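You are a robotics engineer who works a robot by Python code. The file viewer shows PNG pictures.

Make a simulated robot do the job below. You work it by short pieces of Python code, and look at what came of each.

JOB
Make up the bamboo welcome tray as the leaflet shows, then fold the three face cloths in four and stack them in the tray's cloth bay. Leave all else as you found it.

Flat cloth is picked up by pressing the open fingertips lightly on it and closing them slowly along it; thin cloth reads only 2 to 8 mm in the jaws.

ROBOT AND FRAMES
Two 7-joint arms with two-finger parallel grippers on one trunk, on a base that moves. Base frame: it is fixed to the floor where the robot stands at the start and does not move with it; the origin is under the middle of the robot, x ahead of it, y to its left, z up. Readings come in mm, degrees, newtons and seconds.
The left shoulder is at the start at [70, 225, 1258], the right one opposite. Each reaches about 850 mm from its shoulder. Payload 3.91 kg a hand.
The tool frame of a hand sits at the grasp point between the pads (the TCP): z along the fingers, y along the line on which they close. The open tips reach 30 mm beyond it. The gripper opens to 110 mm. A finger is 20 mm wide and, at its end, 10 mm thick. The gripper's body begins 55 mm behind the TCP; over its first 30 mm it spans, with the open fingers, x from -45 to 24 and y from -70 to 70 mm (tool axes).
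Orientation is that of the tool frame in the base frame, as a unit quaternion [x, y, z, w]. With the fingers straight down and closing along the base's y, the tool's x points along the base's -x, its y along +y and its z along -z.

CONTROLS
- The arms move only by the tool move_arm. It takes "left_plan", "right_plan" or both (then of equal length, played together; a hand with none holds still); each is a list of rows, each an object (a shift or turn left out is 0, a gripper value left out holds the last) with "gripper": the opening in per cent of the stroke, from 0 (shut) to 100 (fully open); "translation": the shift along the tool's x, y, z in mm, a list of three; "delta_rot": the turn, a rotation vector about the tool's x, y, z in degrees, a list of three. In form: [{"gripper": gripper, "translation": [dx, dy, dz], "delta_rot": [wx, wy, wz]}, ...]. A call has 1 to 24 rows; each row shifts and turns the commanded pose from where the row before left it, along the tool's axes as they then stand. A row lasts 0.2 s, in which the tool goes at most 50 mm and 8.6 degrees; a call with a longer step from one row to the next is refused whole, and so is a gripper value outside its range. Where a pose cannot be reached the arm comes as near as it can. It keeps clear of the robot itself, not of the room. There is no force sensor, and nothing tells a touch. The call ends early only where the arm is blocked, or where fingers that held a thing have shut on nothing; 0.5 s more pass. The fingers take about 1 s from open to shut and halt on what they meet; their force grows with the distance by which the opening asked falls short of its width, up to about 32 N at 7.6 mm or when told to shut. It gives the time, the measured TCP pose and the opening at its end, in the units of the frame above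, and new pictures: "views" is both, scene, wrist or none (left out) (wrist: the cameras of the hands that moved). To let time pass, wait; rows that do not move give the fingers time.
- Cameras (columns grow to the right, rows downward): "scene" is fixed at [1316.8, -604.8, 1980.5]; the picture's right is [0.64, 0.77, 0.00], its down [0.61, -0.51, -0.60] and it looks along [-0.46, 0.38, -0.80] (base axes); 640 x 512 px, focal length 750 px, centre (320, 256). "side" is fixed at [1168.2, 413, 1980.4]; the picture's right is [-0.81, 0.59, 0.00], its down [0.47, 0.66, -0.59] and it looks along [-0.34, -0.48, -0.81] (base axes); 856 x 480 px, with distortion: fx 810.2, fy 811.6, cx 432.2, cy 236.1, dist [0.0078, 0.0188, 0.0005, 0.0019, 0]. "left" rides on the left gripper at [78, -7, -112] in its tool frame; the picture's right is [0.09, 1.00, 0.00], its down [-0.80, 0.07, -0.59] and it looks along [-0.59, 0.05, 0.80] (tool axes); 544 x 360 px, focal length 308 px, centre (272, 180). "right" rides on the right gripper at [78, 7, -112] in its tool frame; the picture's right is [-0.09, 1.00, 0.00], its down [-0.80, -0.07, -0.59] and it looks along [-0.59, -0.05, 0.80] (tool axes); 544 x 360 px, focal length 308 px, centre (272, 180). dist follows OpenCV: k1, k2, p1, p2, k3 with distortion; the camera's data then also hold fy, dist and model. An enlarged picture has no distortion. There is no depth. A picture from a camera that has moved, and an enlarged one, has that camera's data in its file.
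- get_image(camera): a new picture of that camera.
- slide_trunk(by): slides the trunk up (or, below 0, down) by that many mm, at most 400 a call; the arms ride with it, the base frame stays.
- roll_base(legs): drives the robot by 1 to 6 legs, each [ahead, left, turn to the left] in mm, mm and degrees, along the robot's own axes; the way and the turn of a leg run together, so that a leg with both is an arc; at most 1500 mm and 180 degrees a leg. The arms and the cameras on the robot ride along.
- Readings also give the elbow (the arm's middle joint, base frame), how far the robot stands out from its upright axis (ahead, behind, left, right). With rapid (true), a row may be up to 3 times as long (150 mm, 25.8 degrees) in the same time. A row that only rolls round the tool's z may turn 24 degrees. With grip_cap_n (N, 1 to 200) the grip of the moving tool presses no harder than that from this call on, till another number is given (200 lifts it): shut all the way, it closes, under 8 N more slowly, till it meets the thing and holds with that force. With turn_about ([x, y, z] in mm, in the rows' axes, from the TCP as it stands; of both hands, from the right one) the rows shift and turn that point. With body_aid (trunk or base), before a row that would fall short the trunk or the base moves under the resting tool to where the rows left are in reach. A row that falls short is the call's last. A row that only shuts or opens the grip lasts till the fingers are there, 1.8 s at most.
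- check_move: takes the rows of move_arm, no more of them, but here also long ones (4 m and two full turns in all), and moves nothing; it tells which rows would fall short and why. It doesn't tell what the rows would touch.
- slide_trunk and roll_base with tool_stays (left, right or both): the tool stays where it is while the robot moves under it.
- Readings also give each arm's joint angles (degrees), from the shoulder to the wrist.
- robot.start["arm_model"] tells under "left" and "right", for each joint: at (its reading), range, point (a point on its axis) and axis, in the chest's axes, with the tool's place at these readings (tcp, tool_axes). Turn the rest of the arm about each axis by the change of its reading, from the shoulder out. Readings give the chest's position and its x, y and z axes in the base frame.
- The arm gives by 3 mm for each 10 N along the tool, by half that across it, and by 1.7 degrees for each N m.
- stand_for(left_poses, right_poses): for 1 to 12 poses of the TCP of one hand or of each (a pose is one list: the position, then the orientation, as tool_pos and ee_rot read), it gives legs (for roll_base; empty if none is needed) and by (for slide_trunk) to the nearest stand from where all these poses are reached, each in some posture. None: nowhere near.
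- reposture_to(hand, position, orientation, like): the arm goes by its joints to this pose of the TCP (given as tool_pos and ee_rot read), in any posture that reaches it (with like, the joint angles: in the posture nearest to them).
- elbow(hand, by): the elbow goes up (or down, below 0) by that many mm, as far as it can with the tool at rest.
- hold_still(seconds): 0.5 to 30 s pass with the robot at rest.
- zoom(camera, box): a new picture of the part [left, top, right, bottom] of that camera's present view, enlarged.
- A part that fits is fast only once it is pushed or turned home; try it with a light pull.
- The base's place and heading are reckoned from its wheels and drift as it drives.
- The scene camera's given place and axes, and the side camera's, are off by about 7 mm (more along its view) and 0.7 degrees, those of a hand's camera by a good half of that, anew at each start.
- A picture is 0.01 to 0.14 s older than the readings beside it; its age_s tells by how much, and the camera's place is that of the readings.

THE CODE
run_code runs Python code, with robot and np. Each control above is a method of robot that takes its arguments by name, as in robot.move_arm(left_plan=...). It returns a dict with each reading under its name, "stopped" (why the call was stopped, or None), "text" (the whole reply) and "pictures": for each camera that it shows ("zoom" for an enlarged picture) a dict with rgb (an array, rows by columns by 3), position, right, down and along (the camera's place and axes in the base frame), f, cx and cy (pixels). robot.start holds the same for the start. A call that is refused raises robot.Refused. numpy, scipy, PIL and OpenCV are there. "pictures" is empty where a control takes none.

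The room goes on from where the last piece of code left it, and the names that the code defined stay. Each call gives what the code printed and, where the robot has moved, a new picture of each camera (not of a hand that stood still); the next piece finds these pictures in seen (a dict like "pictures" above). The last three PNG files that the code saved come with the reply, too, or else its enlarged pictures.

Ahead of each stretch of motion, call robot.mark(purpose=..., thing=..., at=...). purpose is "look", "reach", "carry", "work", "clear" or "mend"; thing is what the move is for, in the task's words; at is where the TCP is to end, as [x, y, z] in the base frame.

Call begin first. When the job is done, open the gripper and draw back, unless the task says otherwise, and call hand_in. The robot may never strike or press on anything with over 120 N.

Request:
begin()

```text
The code runs in /workdir/runs/start0.
t: 0.0
left_tool_pos: [437.8, 72.1, 1118.9]
left_ee_rot: [0.0, 1.0, 0.0, 0.0]
left_width: 110.1
left_joint angles: [120.6, 25.7, -102.6, 105.7, -83.7, 26.6, 168.4]
left_elbow: [312.0, 337.0, 1396.0]
right_tool_pos: [369.8, -246.0, 1114.8]
right_ee_rot: [0.0, 1.0, 0.0, 0.0]
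right_width: 110.1
right_joint angles: [-20.3, 130.7, 35.5, 130.7, -68.9, 33.1, 157.0]
right_elbow: [156.0, -445.0, 1444.0]
trunk travel left (down, up): [-753.0, 187.0]
robot x, y, heading: [-1.6, -3.8, -0.1]
stands out: [480.0, 260.0, 400.0, 520.0]
chest position: [4.5, -1.0, 1257.6]
chest axes: [[1.0, 0.0, -0.0036], [0.0, 1.0, 0.0008], [0.0036, -0.0008, 1.0]]
at 0 s; pictures: scene, right, left, side
```

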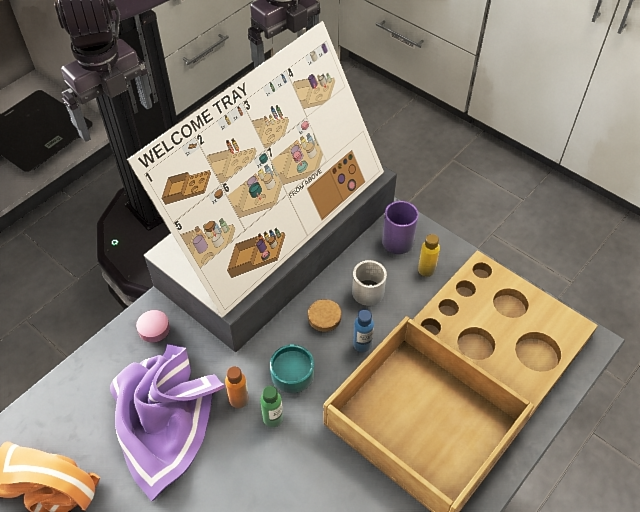

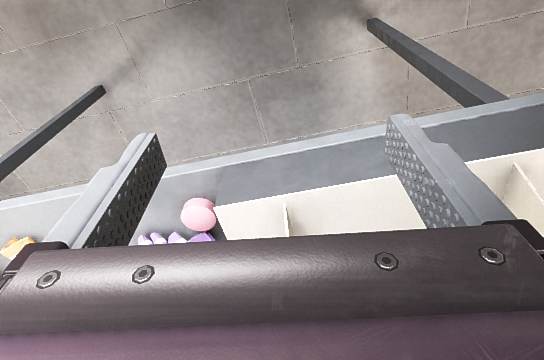

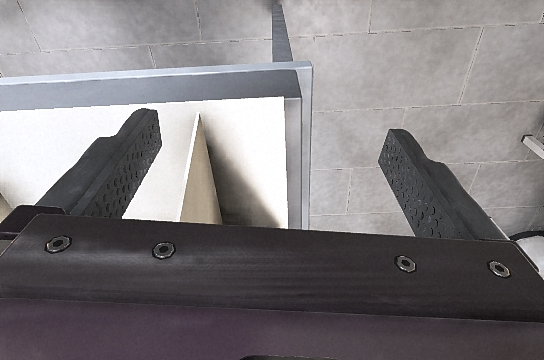

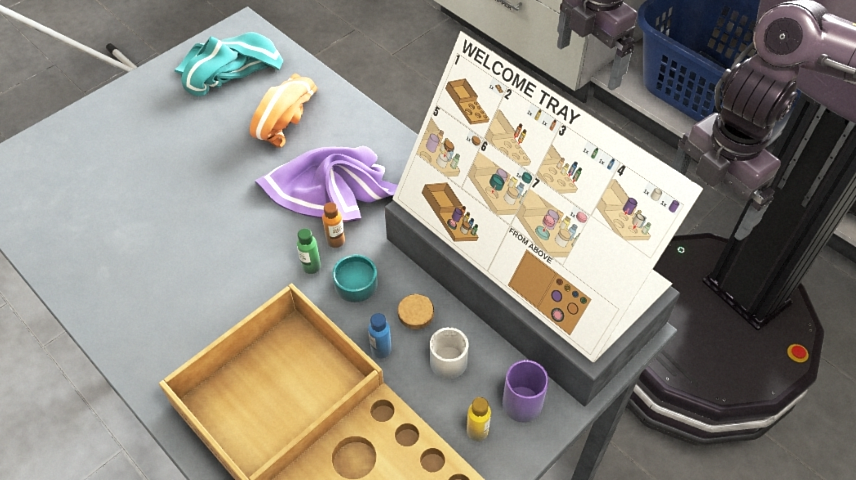

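```python
from PIL import Image
import json
print({k:v for k,v in robot.start.items() if k not in ('pictures','text')})
def z(cam,box,name=None):
    r=robot.zoom(camera=cam,box=box)
    p=r['pictures']['zoom']
    if name: Image.fromarray(p['rgb']).save(name+'.png')
    return p
p=z('scene',[120,10,400,320],'a');print(p['rgb'].shape,{k:v for k,v in p.items() if k!='rgb'})
p=z('side',[385,20,715,370],'b');print(p['rgb'].shape)
```

```text
{'stopped': None, 't': 0.0, 'left_tool_pos': [437.8, 72.1, 1118.9], 'left_ee_rot': [0.0, 1.0, 0.0, 0.0], 'left_width': 110.1, 'left_joint angles': [120.6, 25.7, -102.6, 105.7, -83.7, 26.6, 168.4], 'left_elbow': [312.0, 337.0, 1396.0], 'right_tool_pos': [369.8, -246.0, 1114.8], 'right_ee_rot': [0.0, 1.0, 0.0, 0.0], 'right_width': 110.1, 'right_joint angles': [-20.3, 130.7, 35.5, 130.7, -68.9, 33.1, 157.0], 'right_elbow': [156.0, -445.0, 1444.0], 'trunk travel left (down, up)': [-753.0, 187.0], 'robot x, y, heading': [-1.6, -3.8, -0.1], 'stands out': [480.0, 260.0, 400.0, 520.0], 'chest position': [4.5, -1.0, 1257.6], 'chest axes': [[1.0, 0.0, -0.0036], [0.0, 1.0, 0.0008], [0.0036, -0.0008, 1.0]], 'arm_model': {'left': {'at': [120.65, 25.69, -102.58, 105.68, -83.73, 26.57, 168.43], 'range': [[-66.0, 170.0], [-23.0, 147.0], [-147.0, 147.0], [2.0, 144.0], [-84.0, 84.0], [-115.0, 115.0], [-172.0, 172.0]], 'point': [[65.5, 156.0, 0.3], [65.5, 226.0, 0.2], [135.1, 265.1, 41.8], [307.1, 338.6, 139.4], [395.2, 67.4, 121.3], [428.5, 74.1, 54.4], [428.9, 74.1, -0.6]], 'axis': [[0.0, -1.0, 0.0008], [-0.5128, 0.0007, 0.8585], [-0.7736, -0.4339, -0.4618], [0.4194, 0.1956, -0.8865], [-0.8732, -0.1799, -0.4529], [-0.2008, 0.9796, -0.0021], [-0.0066, 0.0008, 1.0]], 'slides': [False, False, False, False, False, False, False], 'tcp': [429.8, 74.0, -135.6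], 'tool_axes': [[-1.0, -0.0002, -0.0066], [-0.0002, 1.0, -0.0008], [0.0066, -0.0008, -1.0]]}, 'right': {'at': [-20.29, 130.67, 35.47, 130.74, -68.95, 33.06, 156.96], 'range': [[-66.0, 170.0], [-23.0, 147.0], [-147.0, 147.0], [2.0, 144.0], [-84.0, 84.0], [-115.0, 115.0], [-172.0, 172.0]], 'point': [[65.5, -154.0, 0.6], [65.5, -224.0, 0.6], [85.6, -292.2, 55.8], [151.0, -443.8, 187.1], [322.5, -227.7, 112.9], [360.5, -243.8, 50.4], [360.9, -243.9, -4.6]], 'axis': [[0.0, -1.0, 0.0008], [-0.9392, 0.0003, 0.3435], [0.2239, -0.7579, 0.6127], [-0.3328, 0.5314, 0.779], [0.7674, -0.3274, 0.5512], [0.3918, 0.92, 0.0009], [0.0067, -0.0018, -1.0]], 'slides': [False, False, False, False, False, False, False], 'tcp': [361.8, -244.2, -139.6], 'tool_axes': [[-1.0, 0.0005, -0.0067], [0.0005, 1.0, -0.0018], [0.0067, -0.0018, -1.0]]}}}
(512, 640, 3) {'position': array([1316.8, -604.8, 1980.5]), 'right': array([0.6416, 0.7671, 0.    ]), 'down': array([ 0.6144, -0.5139, -0.5987]), 'along': array([-0.4592,  0.3841, -0.801 ]), 'f': 1238.7, 'cx': 419.1, 'cy': 406.3, 'age_s': 0.089}
(479, 856, 3)
at 0 s; pictures: a.png, b.png
```

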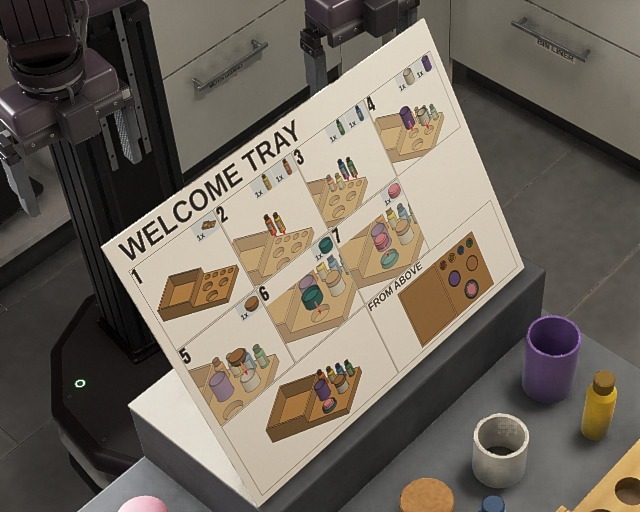

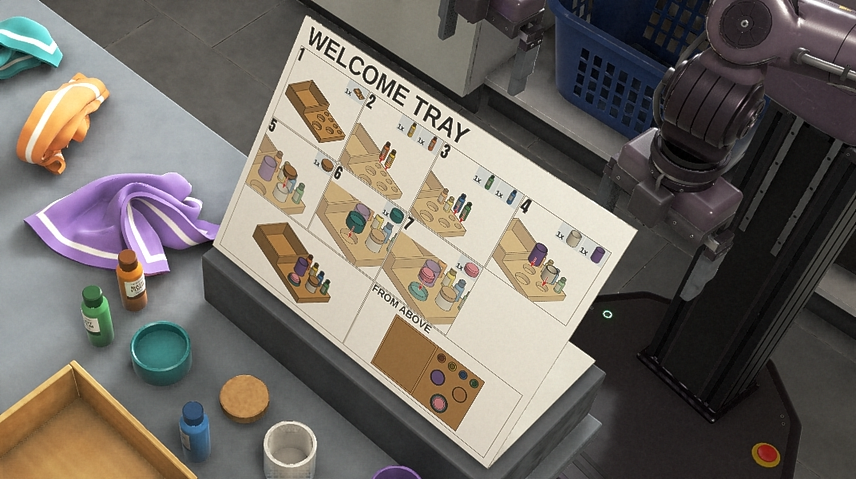

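```python
p=z('side',[430,60,580,150],'a')
p=z('side',[530,120,690,250],'b')
p=z('side',[410,110,560,210],'c')
```

```text
at 0 s; pictures: a.png, b.png, c.png
```

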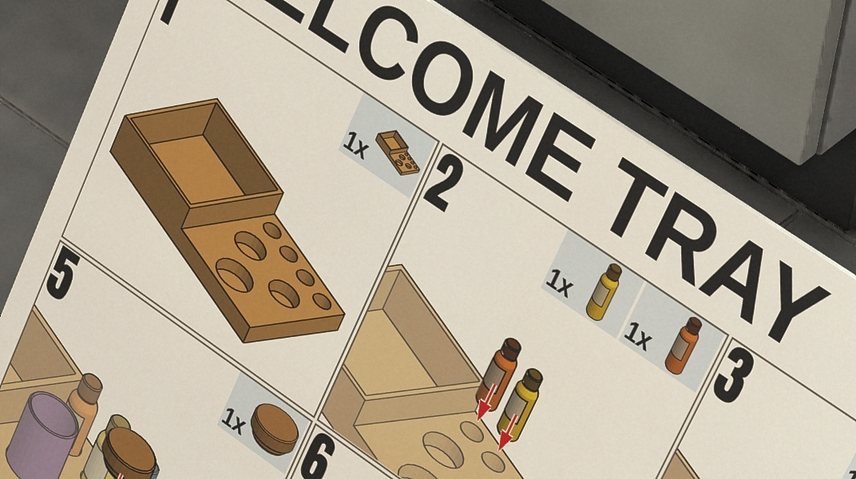

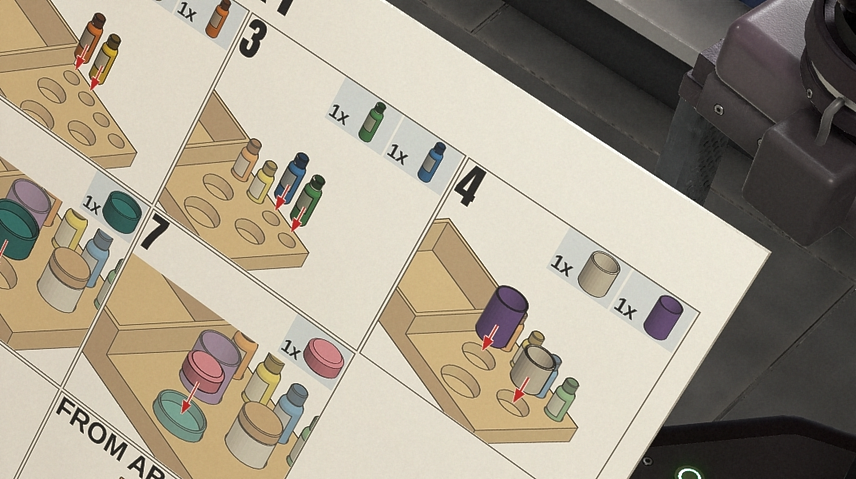

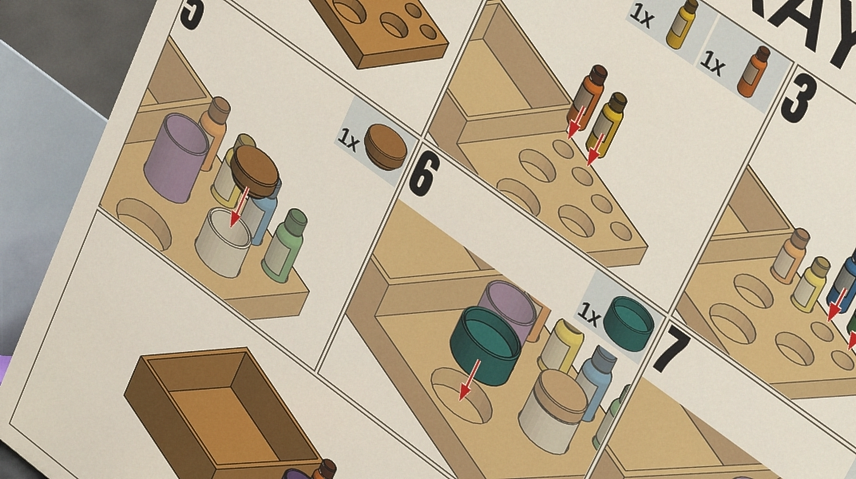

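```python
p=z('side',[480,180,620,260],'a')
p=z('side',[480,240,630,340],'b')
p=z('side',[390,170,530,250],'c')
```

```text
at 0 s; pictures: a.png, b.png, c.png
```

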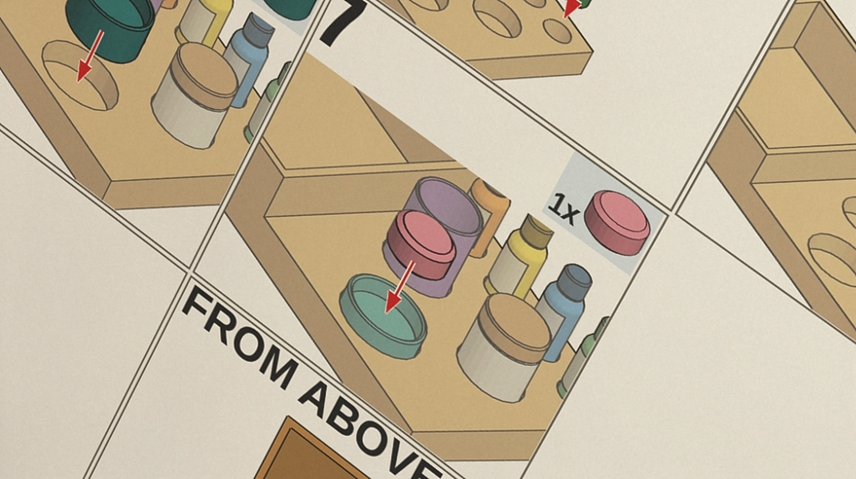

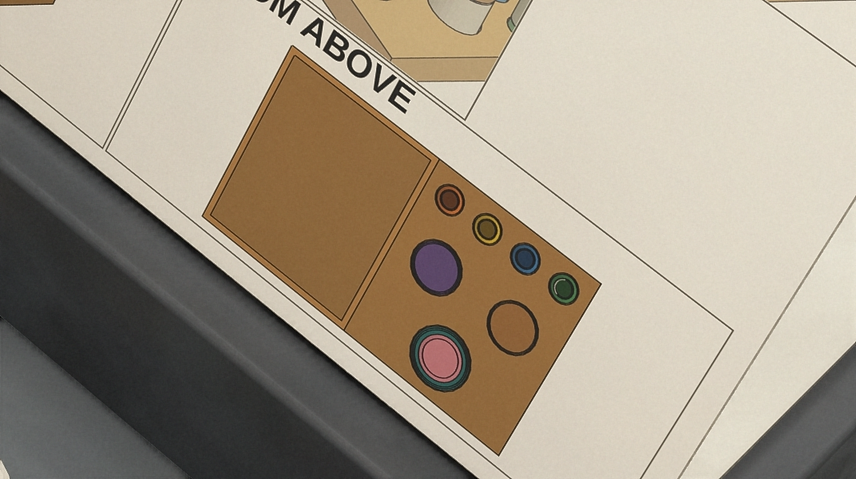

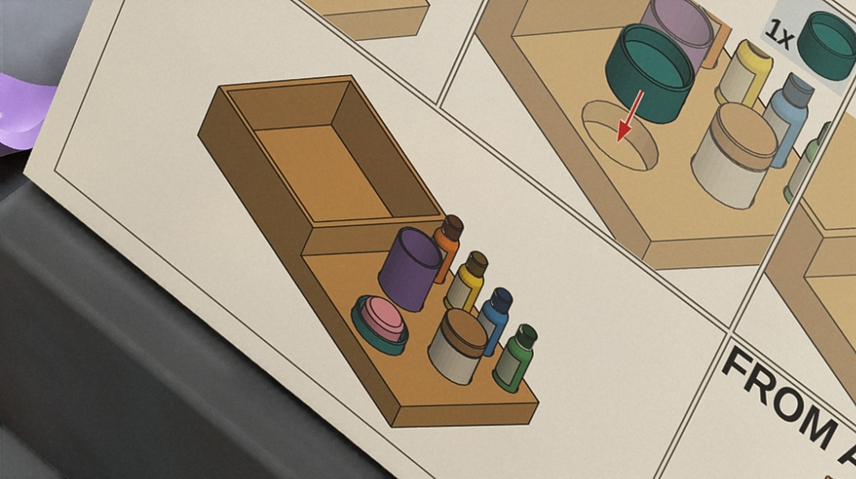

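```python
p=z('scene',[200,290,360,440],'a')
p=z('scene',[320,190,480,360],'b')
p=z('scene',[400,230,620,420],'c')
```

```text
at 0 s; pictures: a.png, b.png, c.png
```

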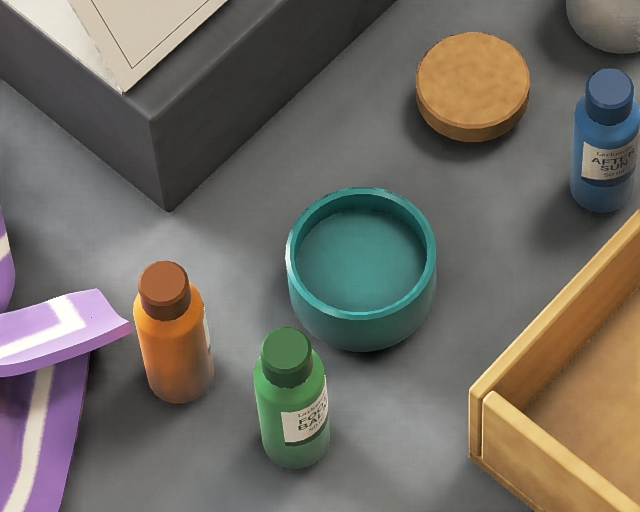

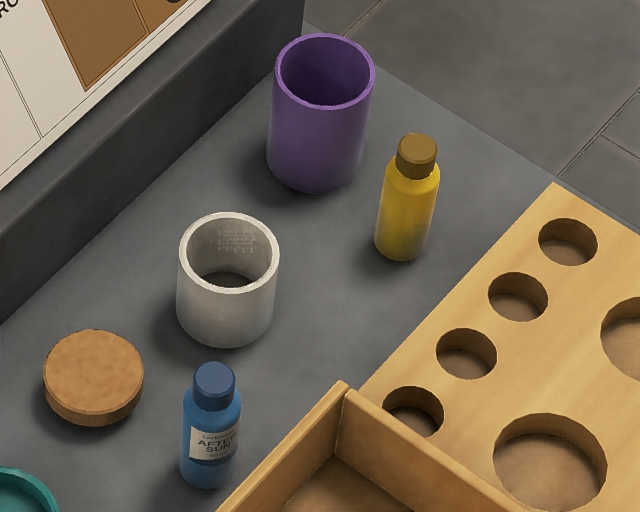

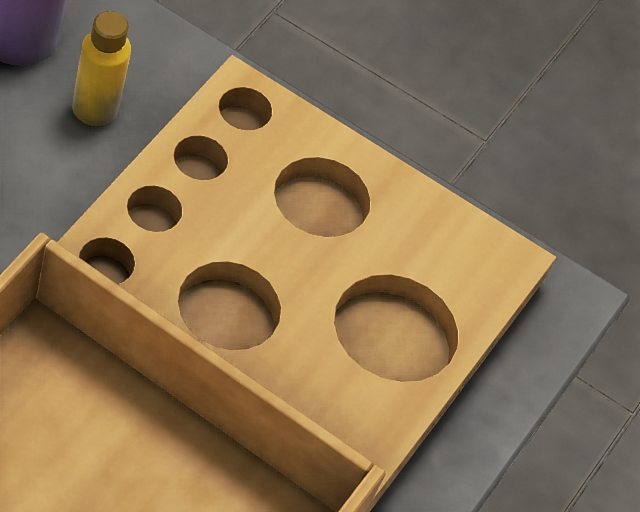

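```python
p=z('side',[270,190,440,310],'a')
p=z('side',[350,280,560,450],'b')
p=z('side',[160,20,410,230],'c')
```

```text
at 0 s; pictures: a.png, b.png, c.png
```

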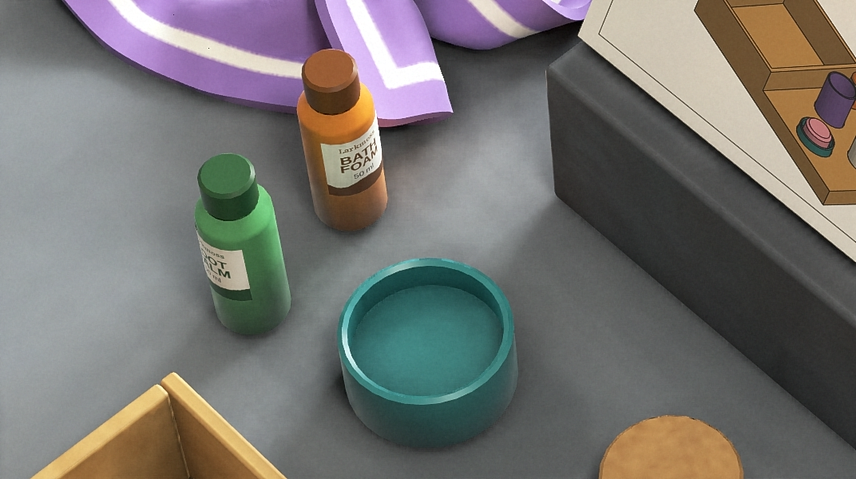

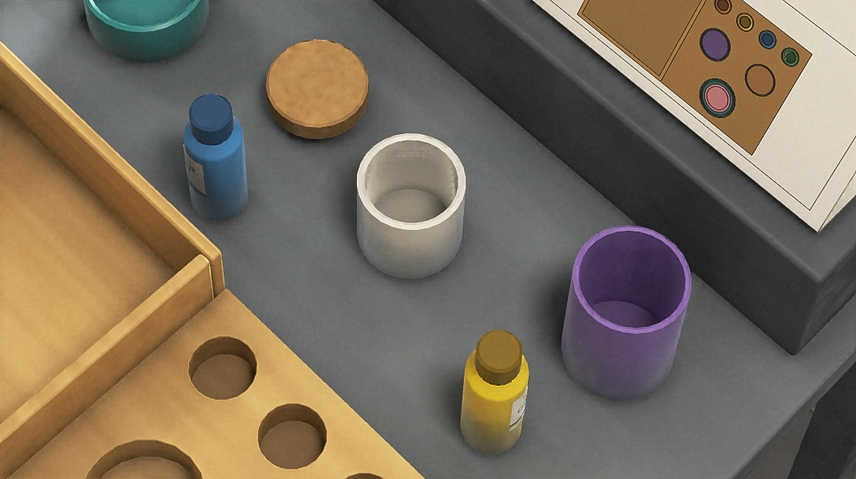

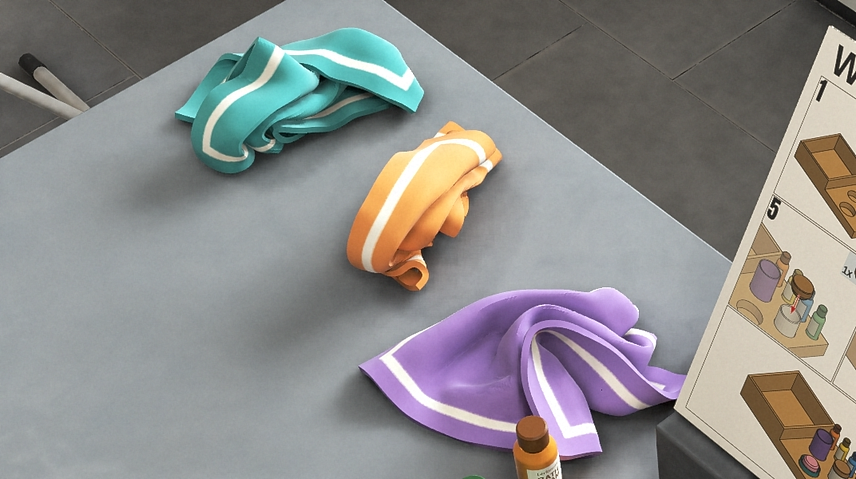

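```python
import cv2
from scipy.spatial.transform import Rotation as Rot
S0=robot.start['pictures']
for k,v in S0.items(): print(k,{a:b for a,b in v.items() if a!='rgb'})
def ray(p,u,v):
    if 'dist' in p and p.get('dist') is not None:
        K=np.array([[p['f'],0,p['cx']],[0,p.get('fy',p['f']),p['cy']],[0,0,1.]])
        x,y=cv2.undistortPoints(np.array([[[u,v]]],float),K,np.array(p['dist'],float))[0,0]
    else:
        x=(u-p['cx'])/p['f'];y=(v-p['cy'])/p['f']
    d=np.array(p['along'])+x*np.array(p['right'])+y*np.array(p['down'])
    return np.array(p['position'],float),d/np.linalg.norm(d)
def onz(p,u,v,zz):
    o,d=ray(p,u,v);return o+d*(zz-o[2])/d[2]
def tri(*obs):
    A=np.zeros((3,3));b=np.zeros(3);rs=[]
    for p,u,v in obs:
        o,d=ray(p,u,v);M=np.eye(3)-np.outer(d,d);A+=M;b+=M@o;rs.append((o,M))
    X=np.linalg.solve(A,b)
    return X,max(np.linalg.norm(M@(X-o)) for o,M in rs)
def proj(p,X):
    X=np.atleast_2d(np.array(X,float))-np.array(p['position'])
    zc=X@np.array(p['along']);x=X@np.array(p['right'])/zc;y=X@np.array(p['down'])/zc
    if 'dist' in p and p.get('dist') is not None:
        k1,k2,p1,p2,k3=p['dist'];r2=x*x+y*y;s=1+k1*r2+k2*r2**2+k3*r2**3
        x,y=x*s+2*p1*x*y+p2*(r2+2*x*x),y*s+p1*(r2+2*y*y)+2*p2*x*y
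    return np.stack([p['cx']+p['f']*x,p['cy']+p.get('fy',p['f'])*y],-1)
np.set_printoptions(precision=1,suppress=True,linewidth=160)
scA=z('scene',[200,290,360,440]);scB=z('scene',[320,190,480,360]);scC=z('scene',[400,230,620,420])
sdA=z('side',[270,190,440,310]);sdB=z('side',[350,280,560,450]);sdC=z('side',[160,20,410,230])
C={'orange cap':((scA,164,282),(sdA,330,69)),'green cap':((scA,286,349),(sdA,226,174)),'dish rim':((scA,361,253),(sdA,427,330)),
'cork':((scA,473,80),(sdB,317,83)),'blue cap':((scA,610,89),(sdB,211,113)),'jar rim':((scB,229,252),(sdB,411,181)),'tumbler rim':((scB,324,71),(sdB,632,279)),
'yellow cap':((scB,417,149),(sdB,499,351)),'well1':((scB,413,411),(sdB,223,368)),'well2':((scB,467,353),(sdB,292,436)),
'plinth foot':((scA,170,211),(sdA,556,196)),'bay corner':((scA,471,390),(sdA,174,374)),'cloth corner':((scA,131,325),(sdA,452,112))}
for k,v in C.items():
    X,e=tri(*v);print(k,X,round(e,1))
```

```text
scene {'position': array([1316.8, -604.8, 1980.5]), 'right': array([0.6416, 0.7671, 0.    ]), 'down': array([ 0.6144, -0.5139, -0.5987]), 'along': array([-0.4592,  0.3841, -0.801 ]), 'f': 750.0, 'cx': 320.0, 'cy': 256.0, 'age_s': 0.089}
right {'position': array([ 291.7, -239.1, 1227.4]), 'right': array([8.670e-02, 9.963e-01, 5.000e-04]), 'down': array([ 0.8017, -0.0702,  0.5935]), 'along': array([ 0.5913, -0.051 , -0.8049]), 'f': 308.3, 'cx': 272.0, 'cy': 180.0, 'age_s': 0.039}
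left {'position': array([ 359.3,   65.6, 1229.9]), 'right': array([-0.0898,  0.996 ,  0.0017]), 'down': array([0.8017, 0.0712, 0.5935]), 'along': array([ 0.591 ,  0.0547, -0.8048]), 'f': 308.3, 'cx': 272.0, 'cy': 180.0, 'age_s': 0.041}
side {'position': array([1168.2,  413. , 1980.4]), 'right': array([-0.8108,  0.5853,  0.    ]), 'down': array([ 0.4735,  0.6559, -0.5879]), 'along': array([-0.3441, -0.4767, -0.8089]), 'f': 810.2, 'cx': 432.2, 'cy': 236.1, 'fy': 811.6, 'dist': array([0.0078, 0.0188, 0.0005, 0.0019, 0.    ]), 'model': 'radial', 'age_s': 0.111}
orange cap [ 815.7 -351.3  935.6] 8.7
green cap [ 877.9 -329.3  936.2] 8.5
dish rim [ 835.5 -254.6  877.2] 8.6
cork [ 790.5 -144.9  866.7] 9.4
blue cap [ 870.  -127.   937.5] 8.9
jar rim [797.1 -47.3 905.2] 9.8
tumbler rim [747.8  73.3 930.7] 10.4
yellow cap [829.8  68.3 940.1] 9.7
well1 [932.2 -27.3 878.8] 9.1
well2 [924.6  24.  879.5] 9.0
plinth foot [ 740.8 -302.7  842.1] 9.9
bay corner [ 938.3 -271.9  915.1] 8.2
cloth corner [ 768.9 -357.2  849.2] 3.4
at 0 s; pictures: 019_zoom.png, 020_zoom.png, 021_zoom.png
```

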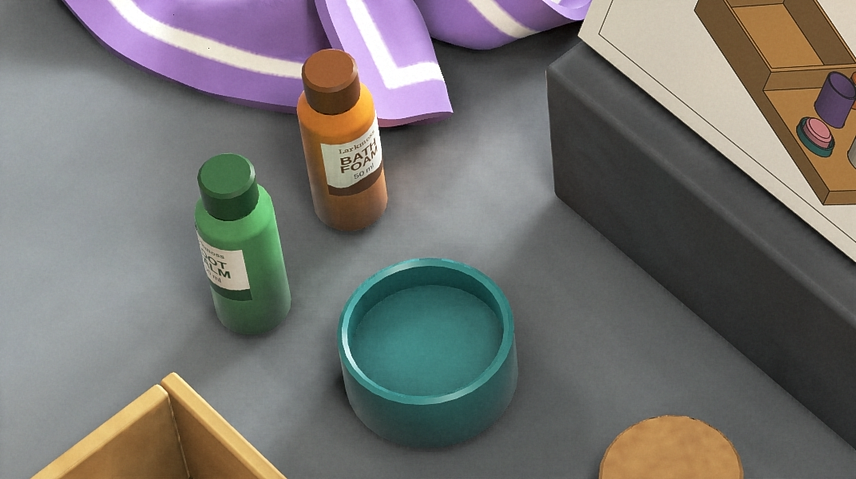

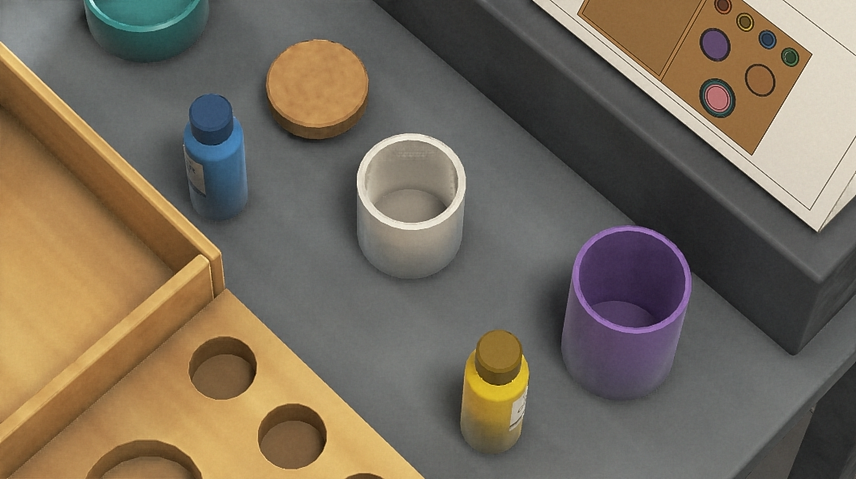

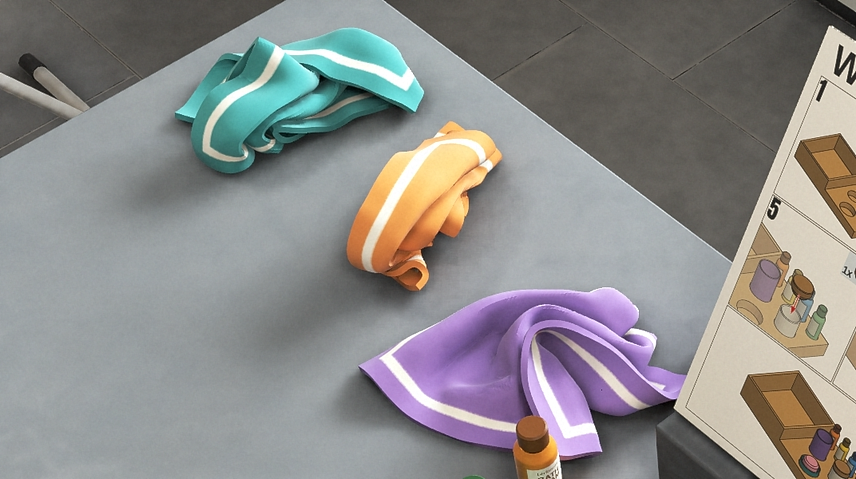

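```python
def ortho(p,zz,xr,yr,s=1.0,grid=100):
    # picture: up = +x, left = +y
    xs=np.arange(xr[1],xr[0],-s);ys=np.arange(yr[1],yr[0],-s)
    Y,X=np.meshgrid(ys,xs)
    P=np.stack([X,Y,np.full_like(X,zz)],-1).reshape(-1,3)
    uv=proj(p,P).reshape(X.shape+(2,)).astype(np.float32)
    im=cv2.remap(p['rgb'],uv[...,0],uv[...,1],cv2.INTER_CUBIC)
    if grid:
        for x in range(int(np.ceil(xr[0]/grid))*grid,int(xr[1]),grid):
            r=int((xr[1]-x)/s);cv2.line(im,(0,r),(12,r),(255,0,0),1);cv2.putText(im,str(x),(14,r+4),0,0.4,(255,0,0),1)
            for y in range(int(np.ceil(yr[0]/grid))*grid,int(yr[1]),grid):
                c=int((yr[1]-y)/s);cv2.drawMarker(im,(c,r),(255,0,0),cv2.MARKER_CROSS,5,1)
        for y in range(int(np.ceil(yr[0]/grid))*grid,int(yr[1]),grid):
            c=int((yr[1]-y)/s);cv2.putText(im,str(y),(c-15,12),0,0.4,(255,0,0),1)
    return im
def sv(im,n): Image.fromarray(np.ascontiguousarray(im)).save(n+'.png')
sv(ortho(S0['scene'],842,(200,1500),(-1400,500),2),'a')
sv(ortho(S0['side'],842,(200,1500),(-1400,500),2),'b')
sc=S0['scene'];sd=S0['side']
for k,v in {'leaf TL':((sc,128,158),(sd,461,31)),'leaf TR':((sc,324,22),(sd,703,187)),'leaf BL':((sc,220,315),(sd,392,201)),'leaf BR':((sc,382,171),(sd,595,362))}.items():
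    print(k,*tri(*v))
print(onz(sc,153,324,862))
```

```text
leaf TL [ 572.1 -330.6 1199.6] 11.291857048715709
leaf TR [ 509.5   86.  1202.2] 9.156207858831507
leaf BL [ 720.4 -306.7  934.3] 13.904653853944389
leaf BR [654.4 111.6 939.2] 11.361833250688392
[ 602.3 -386.8  862. ]
at 0 s; pictures: a.png, b.png
```

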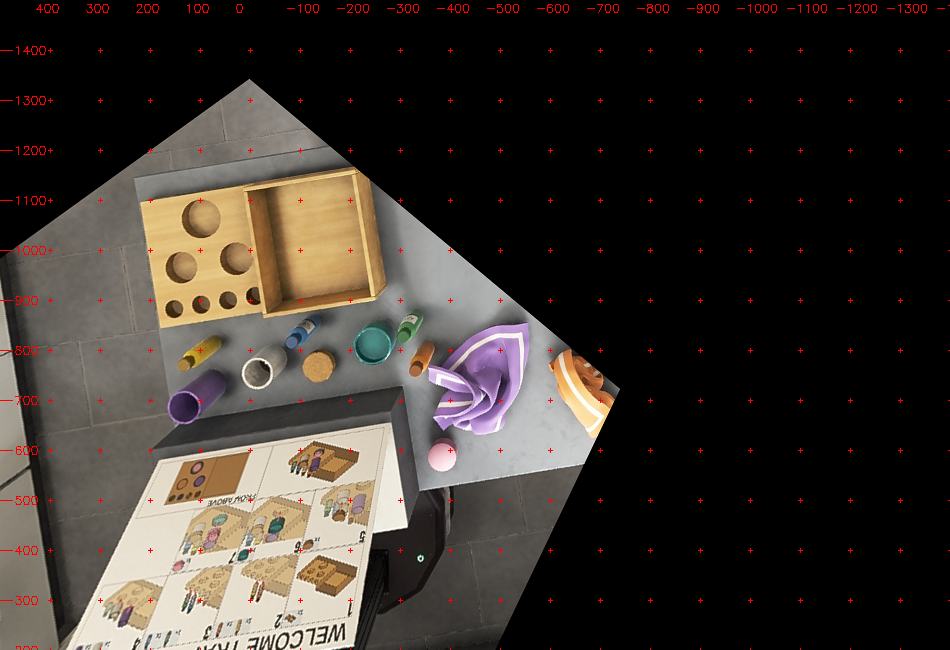

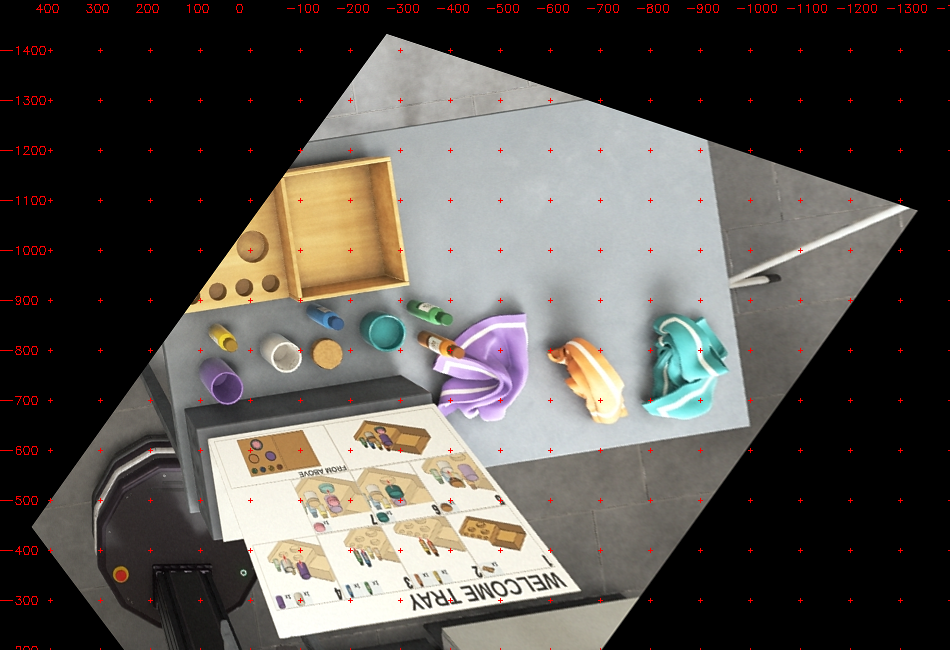

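```python
sv(ortho(S0['scene'],0,(-1500,2000),(-2500,1800),5,grid=250),'a')
sv(ortho(S0['side'],0,(-1500,2000),(-2500,1800),5,grid=250),'b')
for uv in [(340,62),(470,118),(560,168),(640,212)]: print(onz(sc,*uv,0))
Image.fromarray(np.vstack([cv2.resize(S0['left']['rgb'],None,fx=1.6,fy=1.6),cv2.resize(S0['right']['rgb'],None,fx=1.6,fy=1.6)])).save('c.png')
```

```text
[-525.4 1042.7    0. ]
[  44.1 1207.2    0. ]
[ 433.3 1264.9    0. ]
[ 744.  1312.8   -0. ]
at 0 s; pictures: a.png, b.png, c.png
```

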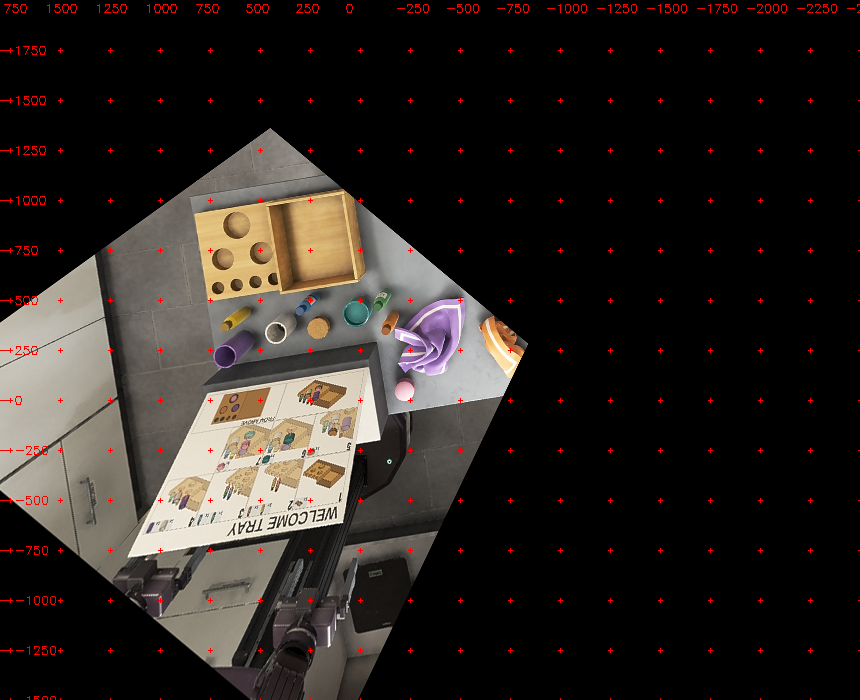

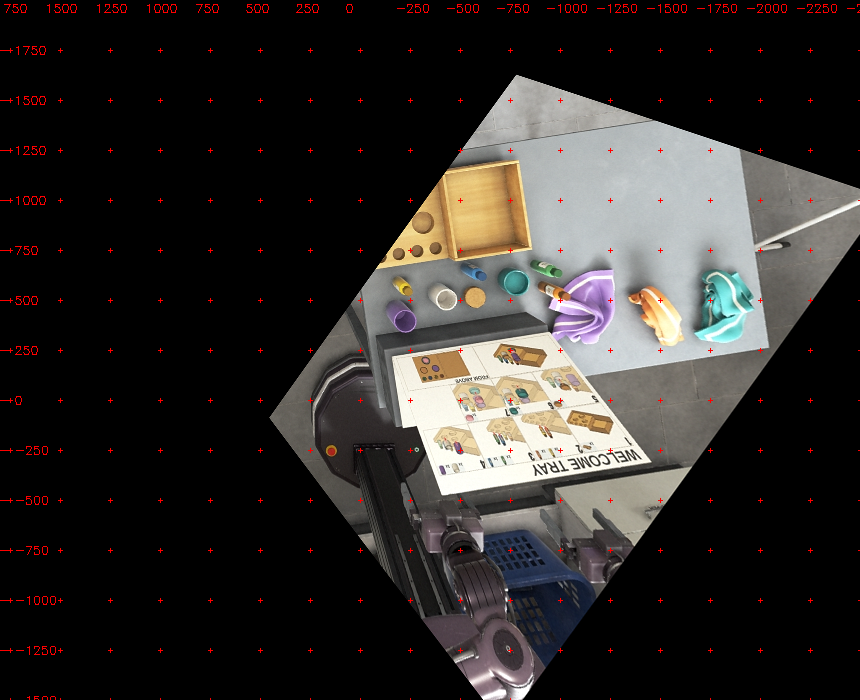

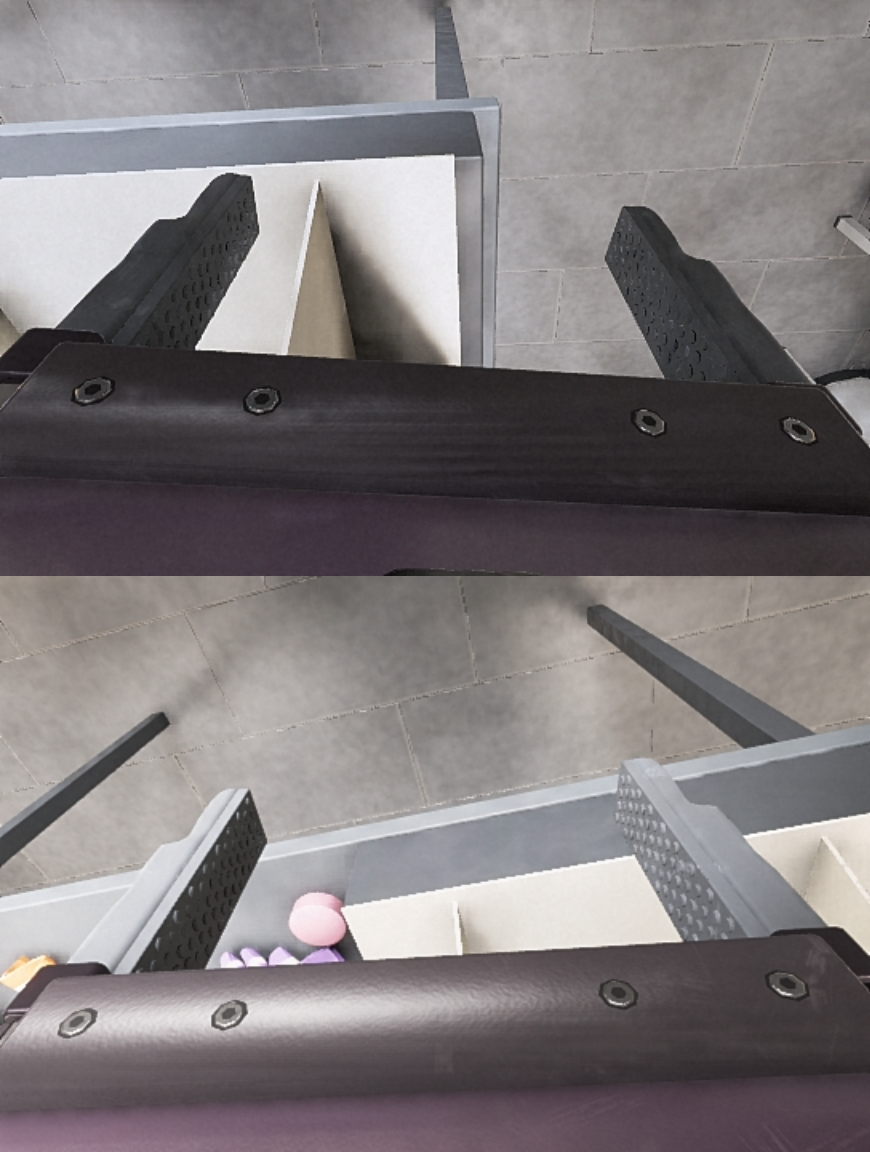

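```python
pa=z('scene',[330,0,640,250],'a')
pb=z('left',[400,0,544,260],'b')
pc=z('side',[0,0,300,200],'c')
for pose in ([1090,95,950,0,1,0,0],[1090,95,950,1,0,0,0]):
    r=robot.stand_for(right_poses=[pose]);print(r['text'])
```

```text
legs: [[525.0, 450.0, 0.0]]
by: 0.0
legs: [[525.0, 450.0, 0.0]]
by: 0.0
at 0 s; pictures: scene, side, a.png, b.png, c.png
```

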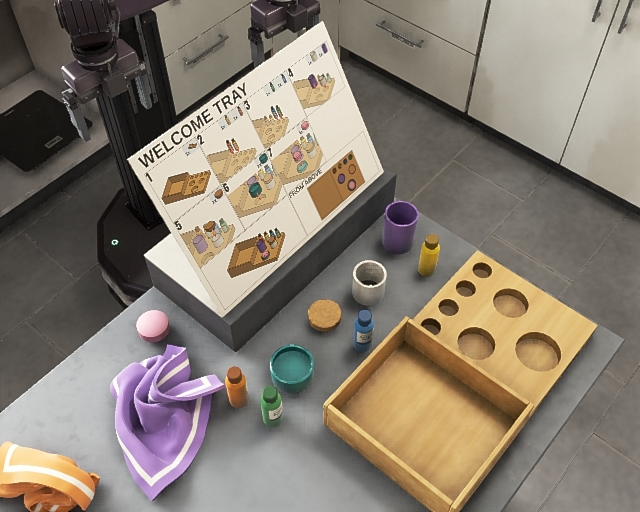

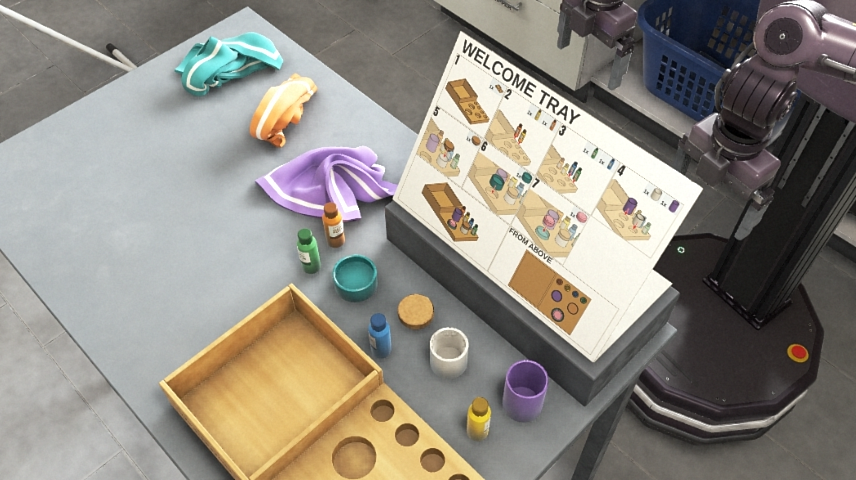

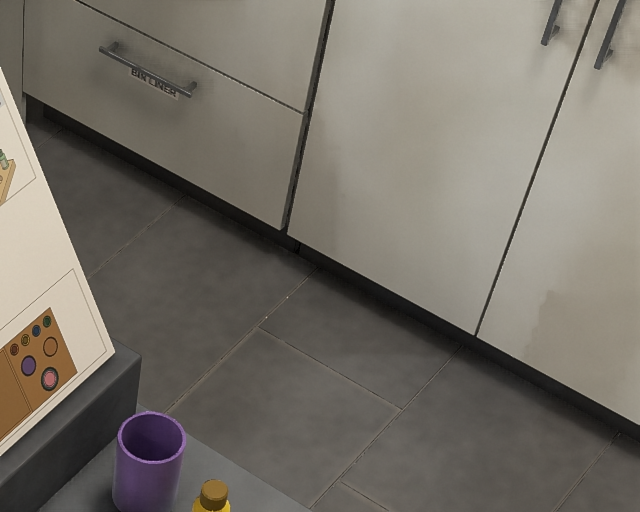

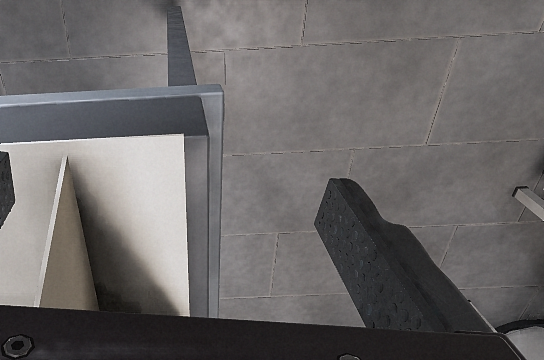

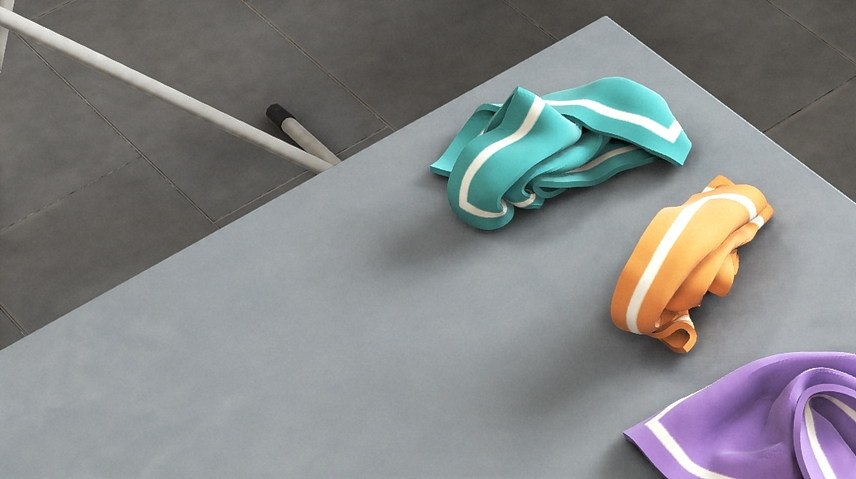

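```python
th=np.radians(8.7)
def TB(P): # base -> table aligned
    P=np.array(P,float);return np.array([P[0]*np.cos(th)+P[1]*np.sin(th),-P[0]*np.sin(th)+P[1]*np.cos(th),*P[2:]])
for uv in [(520,190),(544,205),(497,328),(544,317),(536,180)]:
    for zz in (0,300,600): print(uv,zz,onz(pb,*uv,zz),TB(onz(pb,*uv,zz)))
print('table corners')
for p,uv in [(sc,(623,340)),(sd,(247,7)),(sd,(677,326)),(sd,(0,143)),(sd,(0,247)),(sd,(183,478))]:
    X=onz(p,*uv,845);print(X,TB(X))
for uv in [(340,62),(470,118),(560,168),(640,212)]: print(TB(onz(sc,*uv,90)))
print(TB(onz(pc,274,110,0)),TB(onz(pc,0,70,0)))
print(TB(onz(sd,590,85,0)),TB(onz(sd,590,85,90)))
```

```text
(520, 190) 0 [ 922.5 1270.4    0. ] [1104.1 1116.3    0. ]
(520, 190) 300 [785.1 976.5 300. ] [923.8 846.6 300. ]
(520, 190) 600 [647.8 682.7 600. ] [743.6 576.8 600. ]
(544, 205) 0 [ 969.1 1382.8    0. ] [1167.1 1220.4    0. ]
(544, 205) 300 [ 820.3 1061.5  300. ] [971.5 925.2 300. ]
(544, 205) 600 [671.6 740.2 600. ] [775.8 630.1 600. ]
(497, 328) 0 [1546.2 1549.1    0. ] [1762.8 1297.4    0. ]
(497, 328) 300 [1256.7 1187.3  300. ] [1421.8  983.5  300. ]
(497, 328) 600 [967.2 825.4 600. ] [1080.9  669.6  600. ]
(544, 317) 0 [1467.9 1704.6    0. ] [1708.9 1462.9    0. ]
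(544, 317) 300 [1197.5 1304.8  300. ] [1381.1 1108.7  300. ]
(544, 317) 600 [927.1 905.  600. ] [1053.3  754.4  600. ]
(536, 180) 0 [ 883.6 1300.7    0. ] [1070.1 1152.     0. ]
(536, 180) 300 [755.7 999.4 300. ] [898.2 873.6 300. ]
(536, 180) 600 [627.8 698.1 600. ] [726.2 595.1 600. ]
table corners
[1145.2  227.7  845. ] [1166.5   51.9  845. ]
[ 652.1 -992.3  845. ] [  494.5 -1079.5   845. ]
[471.7 116.9 845. ] [483.9  44.2 845. ]
[1219.9 -909.8  845. ] [ 1068.3 -1083.9   845. ]
[1299.4 -671.4  845. ] [1182.9 -860.2  845. ]
[1221.5 -119.6  845. ] [1189.4 -303.   845. ]
[-290.2 1023.5   90. ]
[ 271.  1096.5   90. ]
[ 646.5 1094.7   90. ]
[ 946.6 1095.1   90. ]
[  447.5 -2229.2     0. ] [  700.2 -2606.9     0. ]
[-640.8 -872.9    0. ] [-556.4 -822.7   90. ]
at 0 s; pictures: none, as the robot has not moved
```

```python
robot.mark(purpose='reach',thing='welcome tray',at=[1340,790,1119])
r=robot.roll_base(legs=[[-40,560,8.7],[1000,0,0]])
print(r['text'])
```

```text
t: 9.6
left_tool_pos: [1331.1, 846.9, 1119.0]
left_ee_rot: [-0.075, 0.997, 0.001, -0.001]
left_width: 110.1
left_joint angles: [120.7, 25.7, -102.6, 105.7, -83.8, 26.6, 168.4]
left_elbow: [1167.0, 1090.0, 1396.0]
right_tool_pos: [1311.1, 522.1, 1114.6]
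right_ee_rot: [-0.075, 0.997, 0.0, -0.001]
right_width: 110.1
right_joint angles: [-20.3, 130.6, 35.5, 130.8, -69.0, 33.1, 157.0]
right_elbow: [1129.0, 293.0, 1444.0]
trunk travel left (down, up): [-753.0, 187.0]
robot x, y, heading: [911.3, 707.3, 8.3]
stands out: [480.0, 260.0, 400.0, 520.0]
chest position: [913.7, 709.6, 1257.6]
chest axes: [[0.9887, 0.1497, -0.004], [-0.1497, 0.9887, 0.0007], [0.0041, -0.0001, 1.0]]
at 10 s; pictures: scene, right, left, side
```

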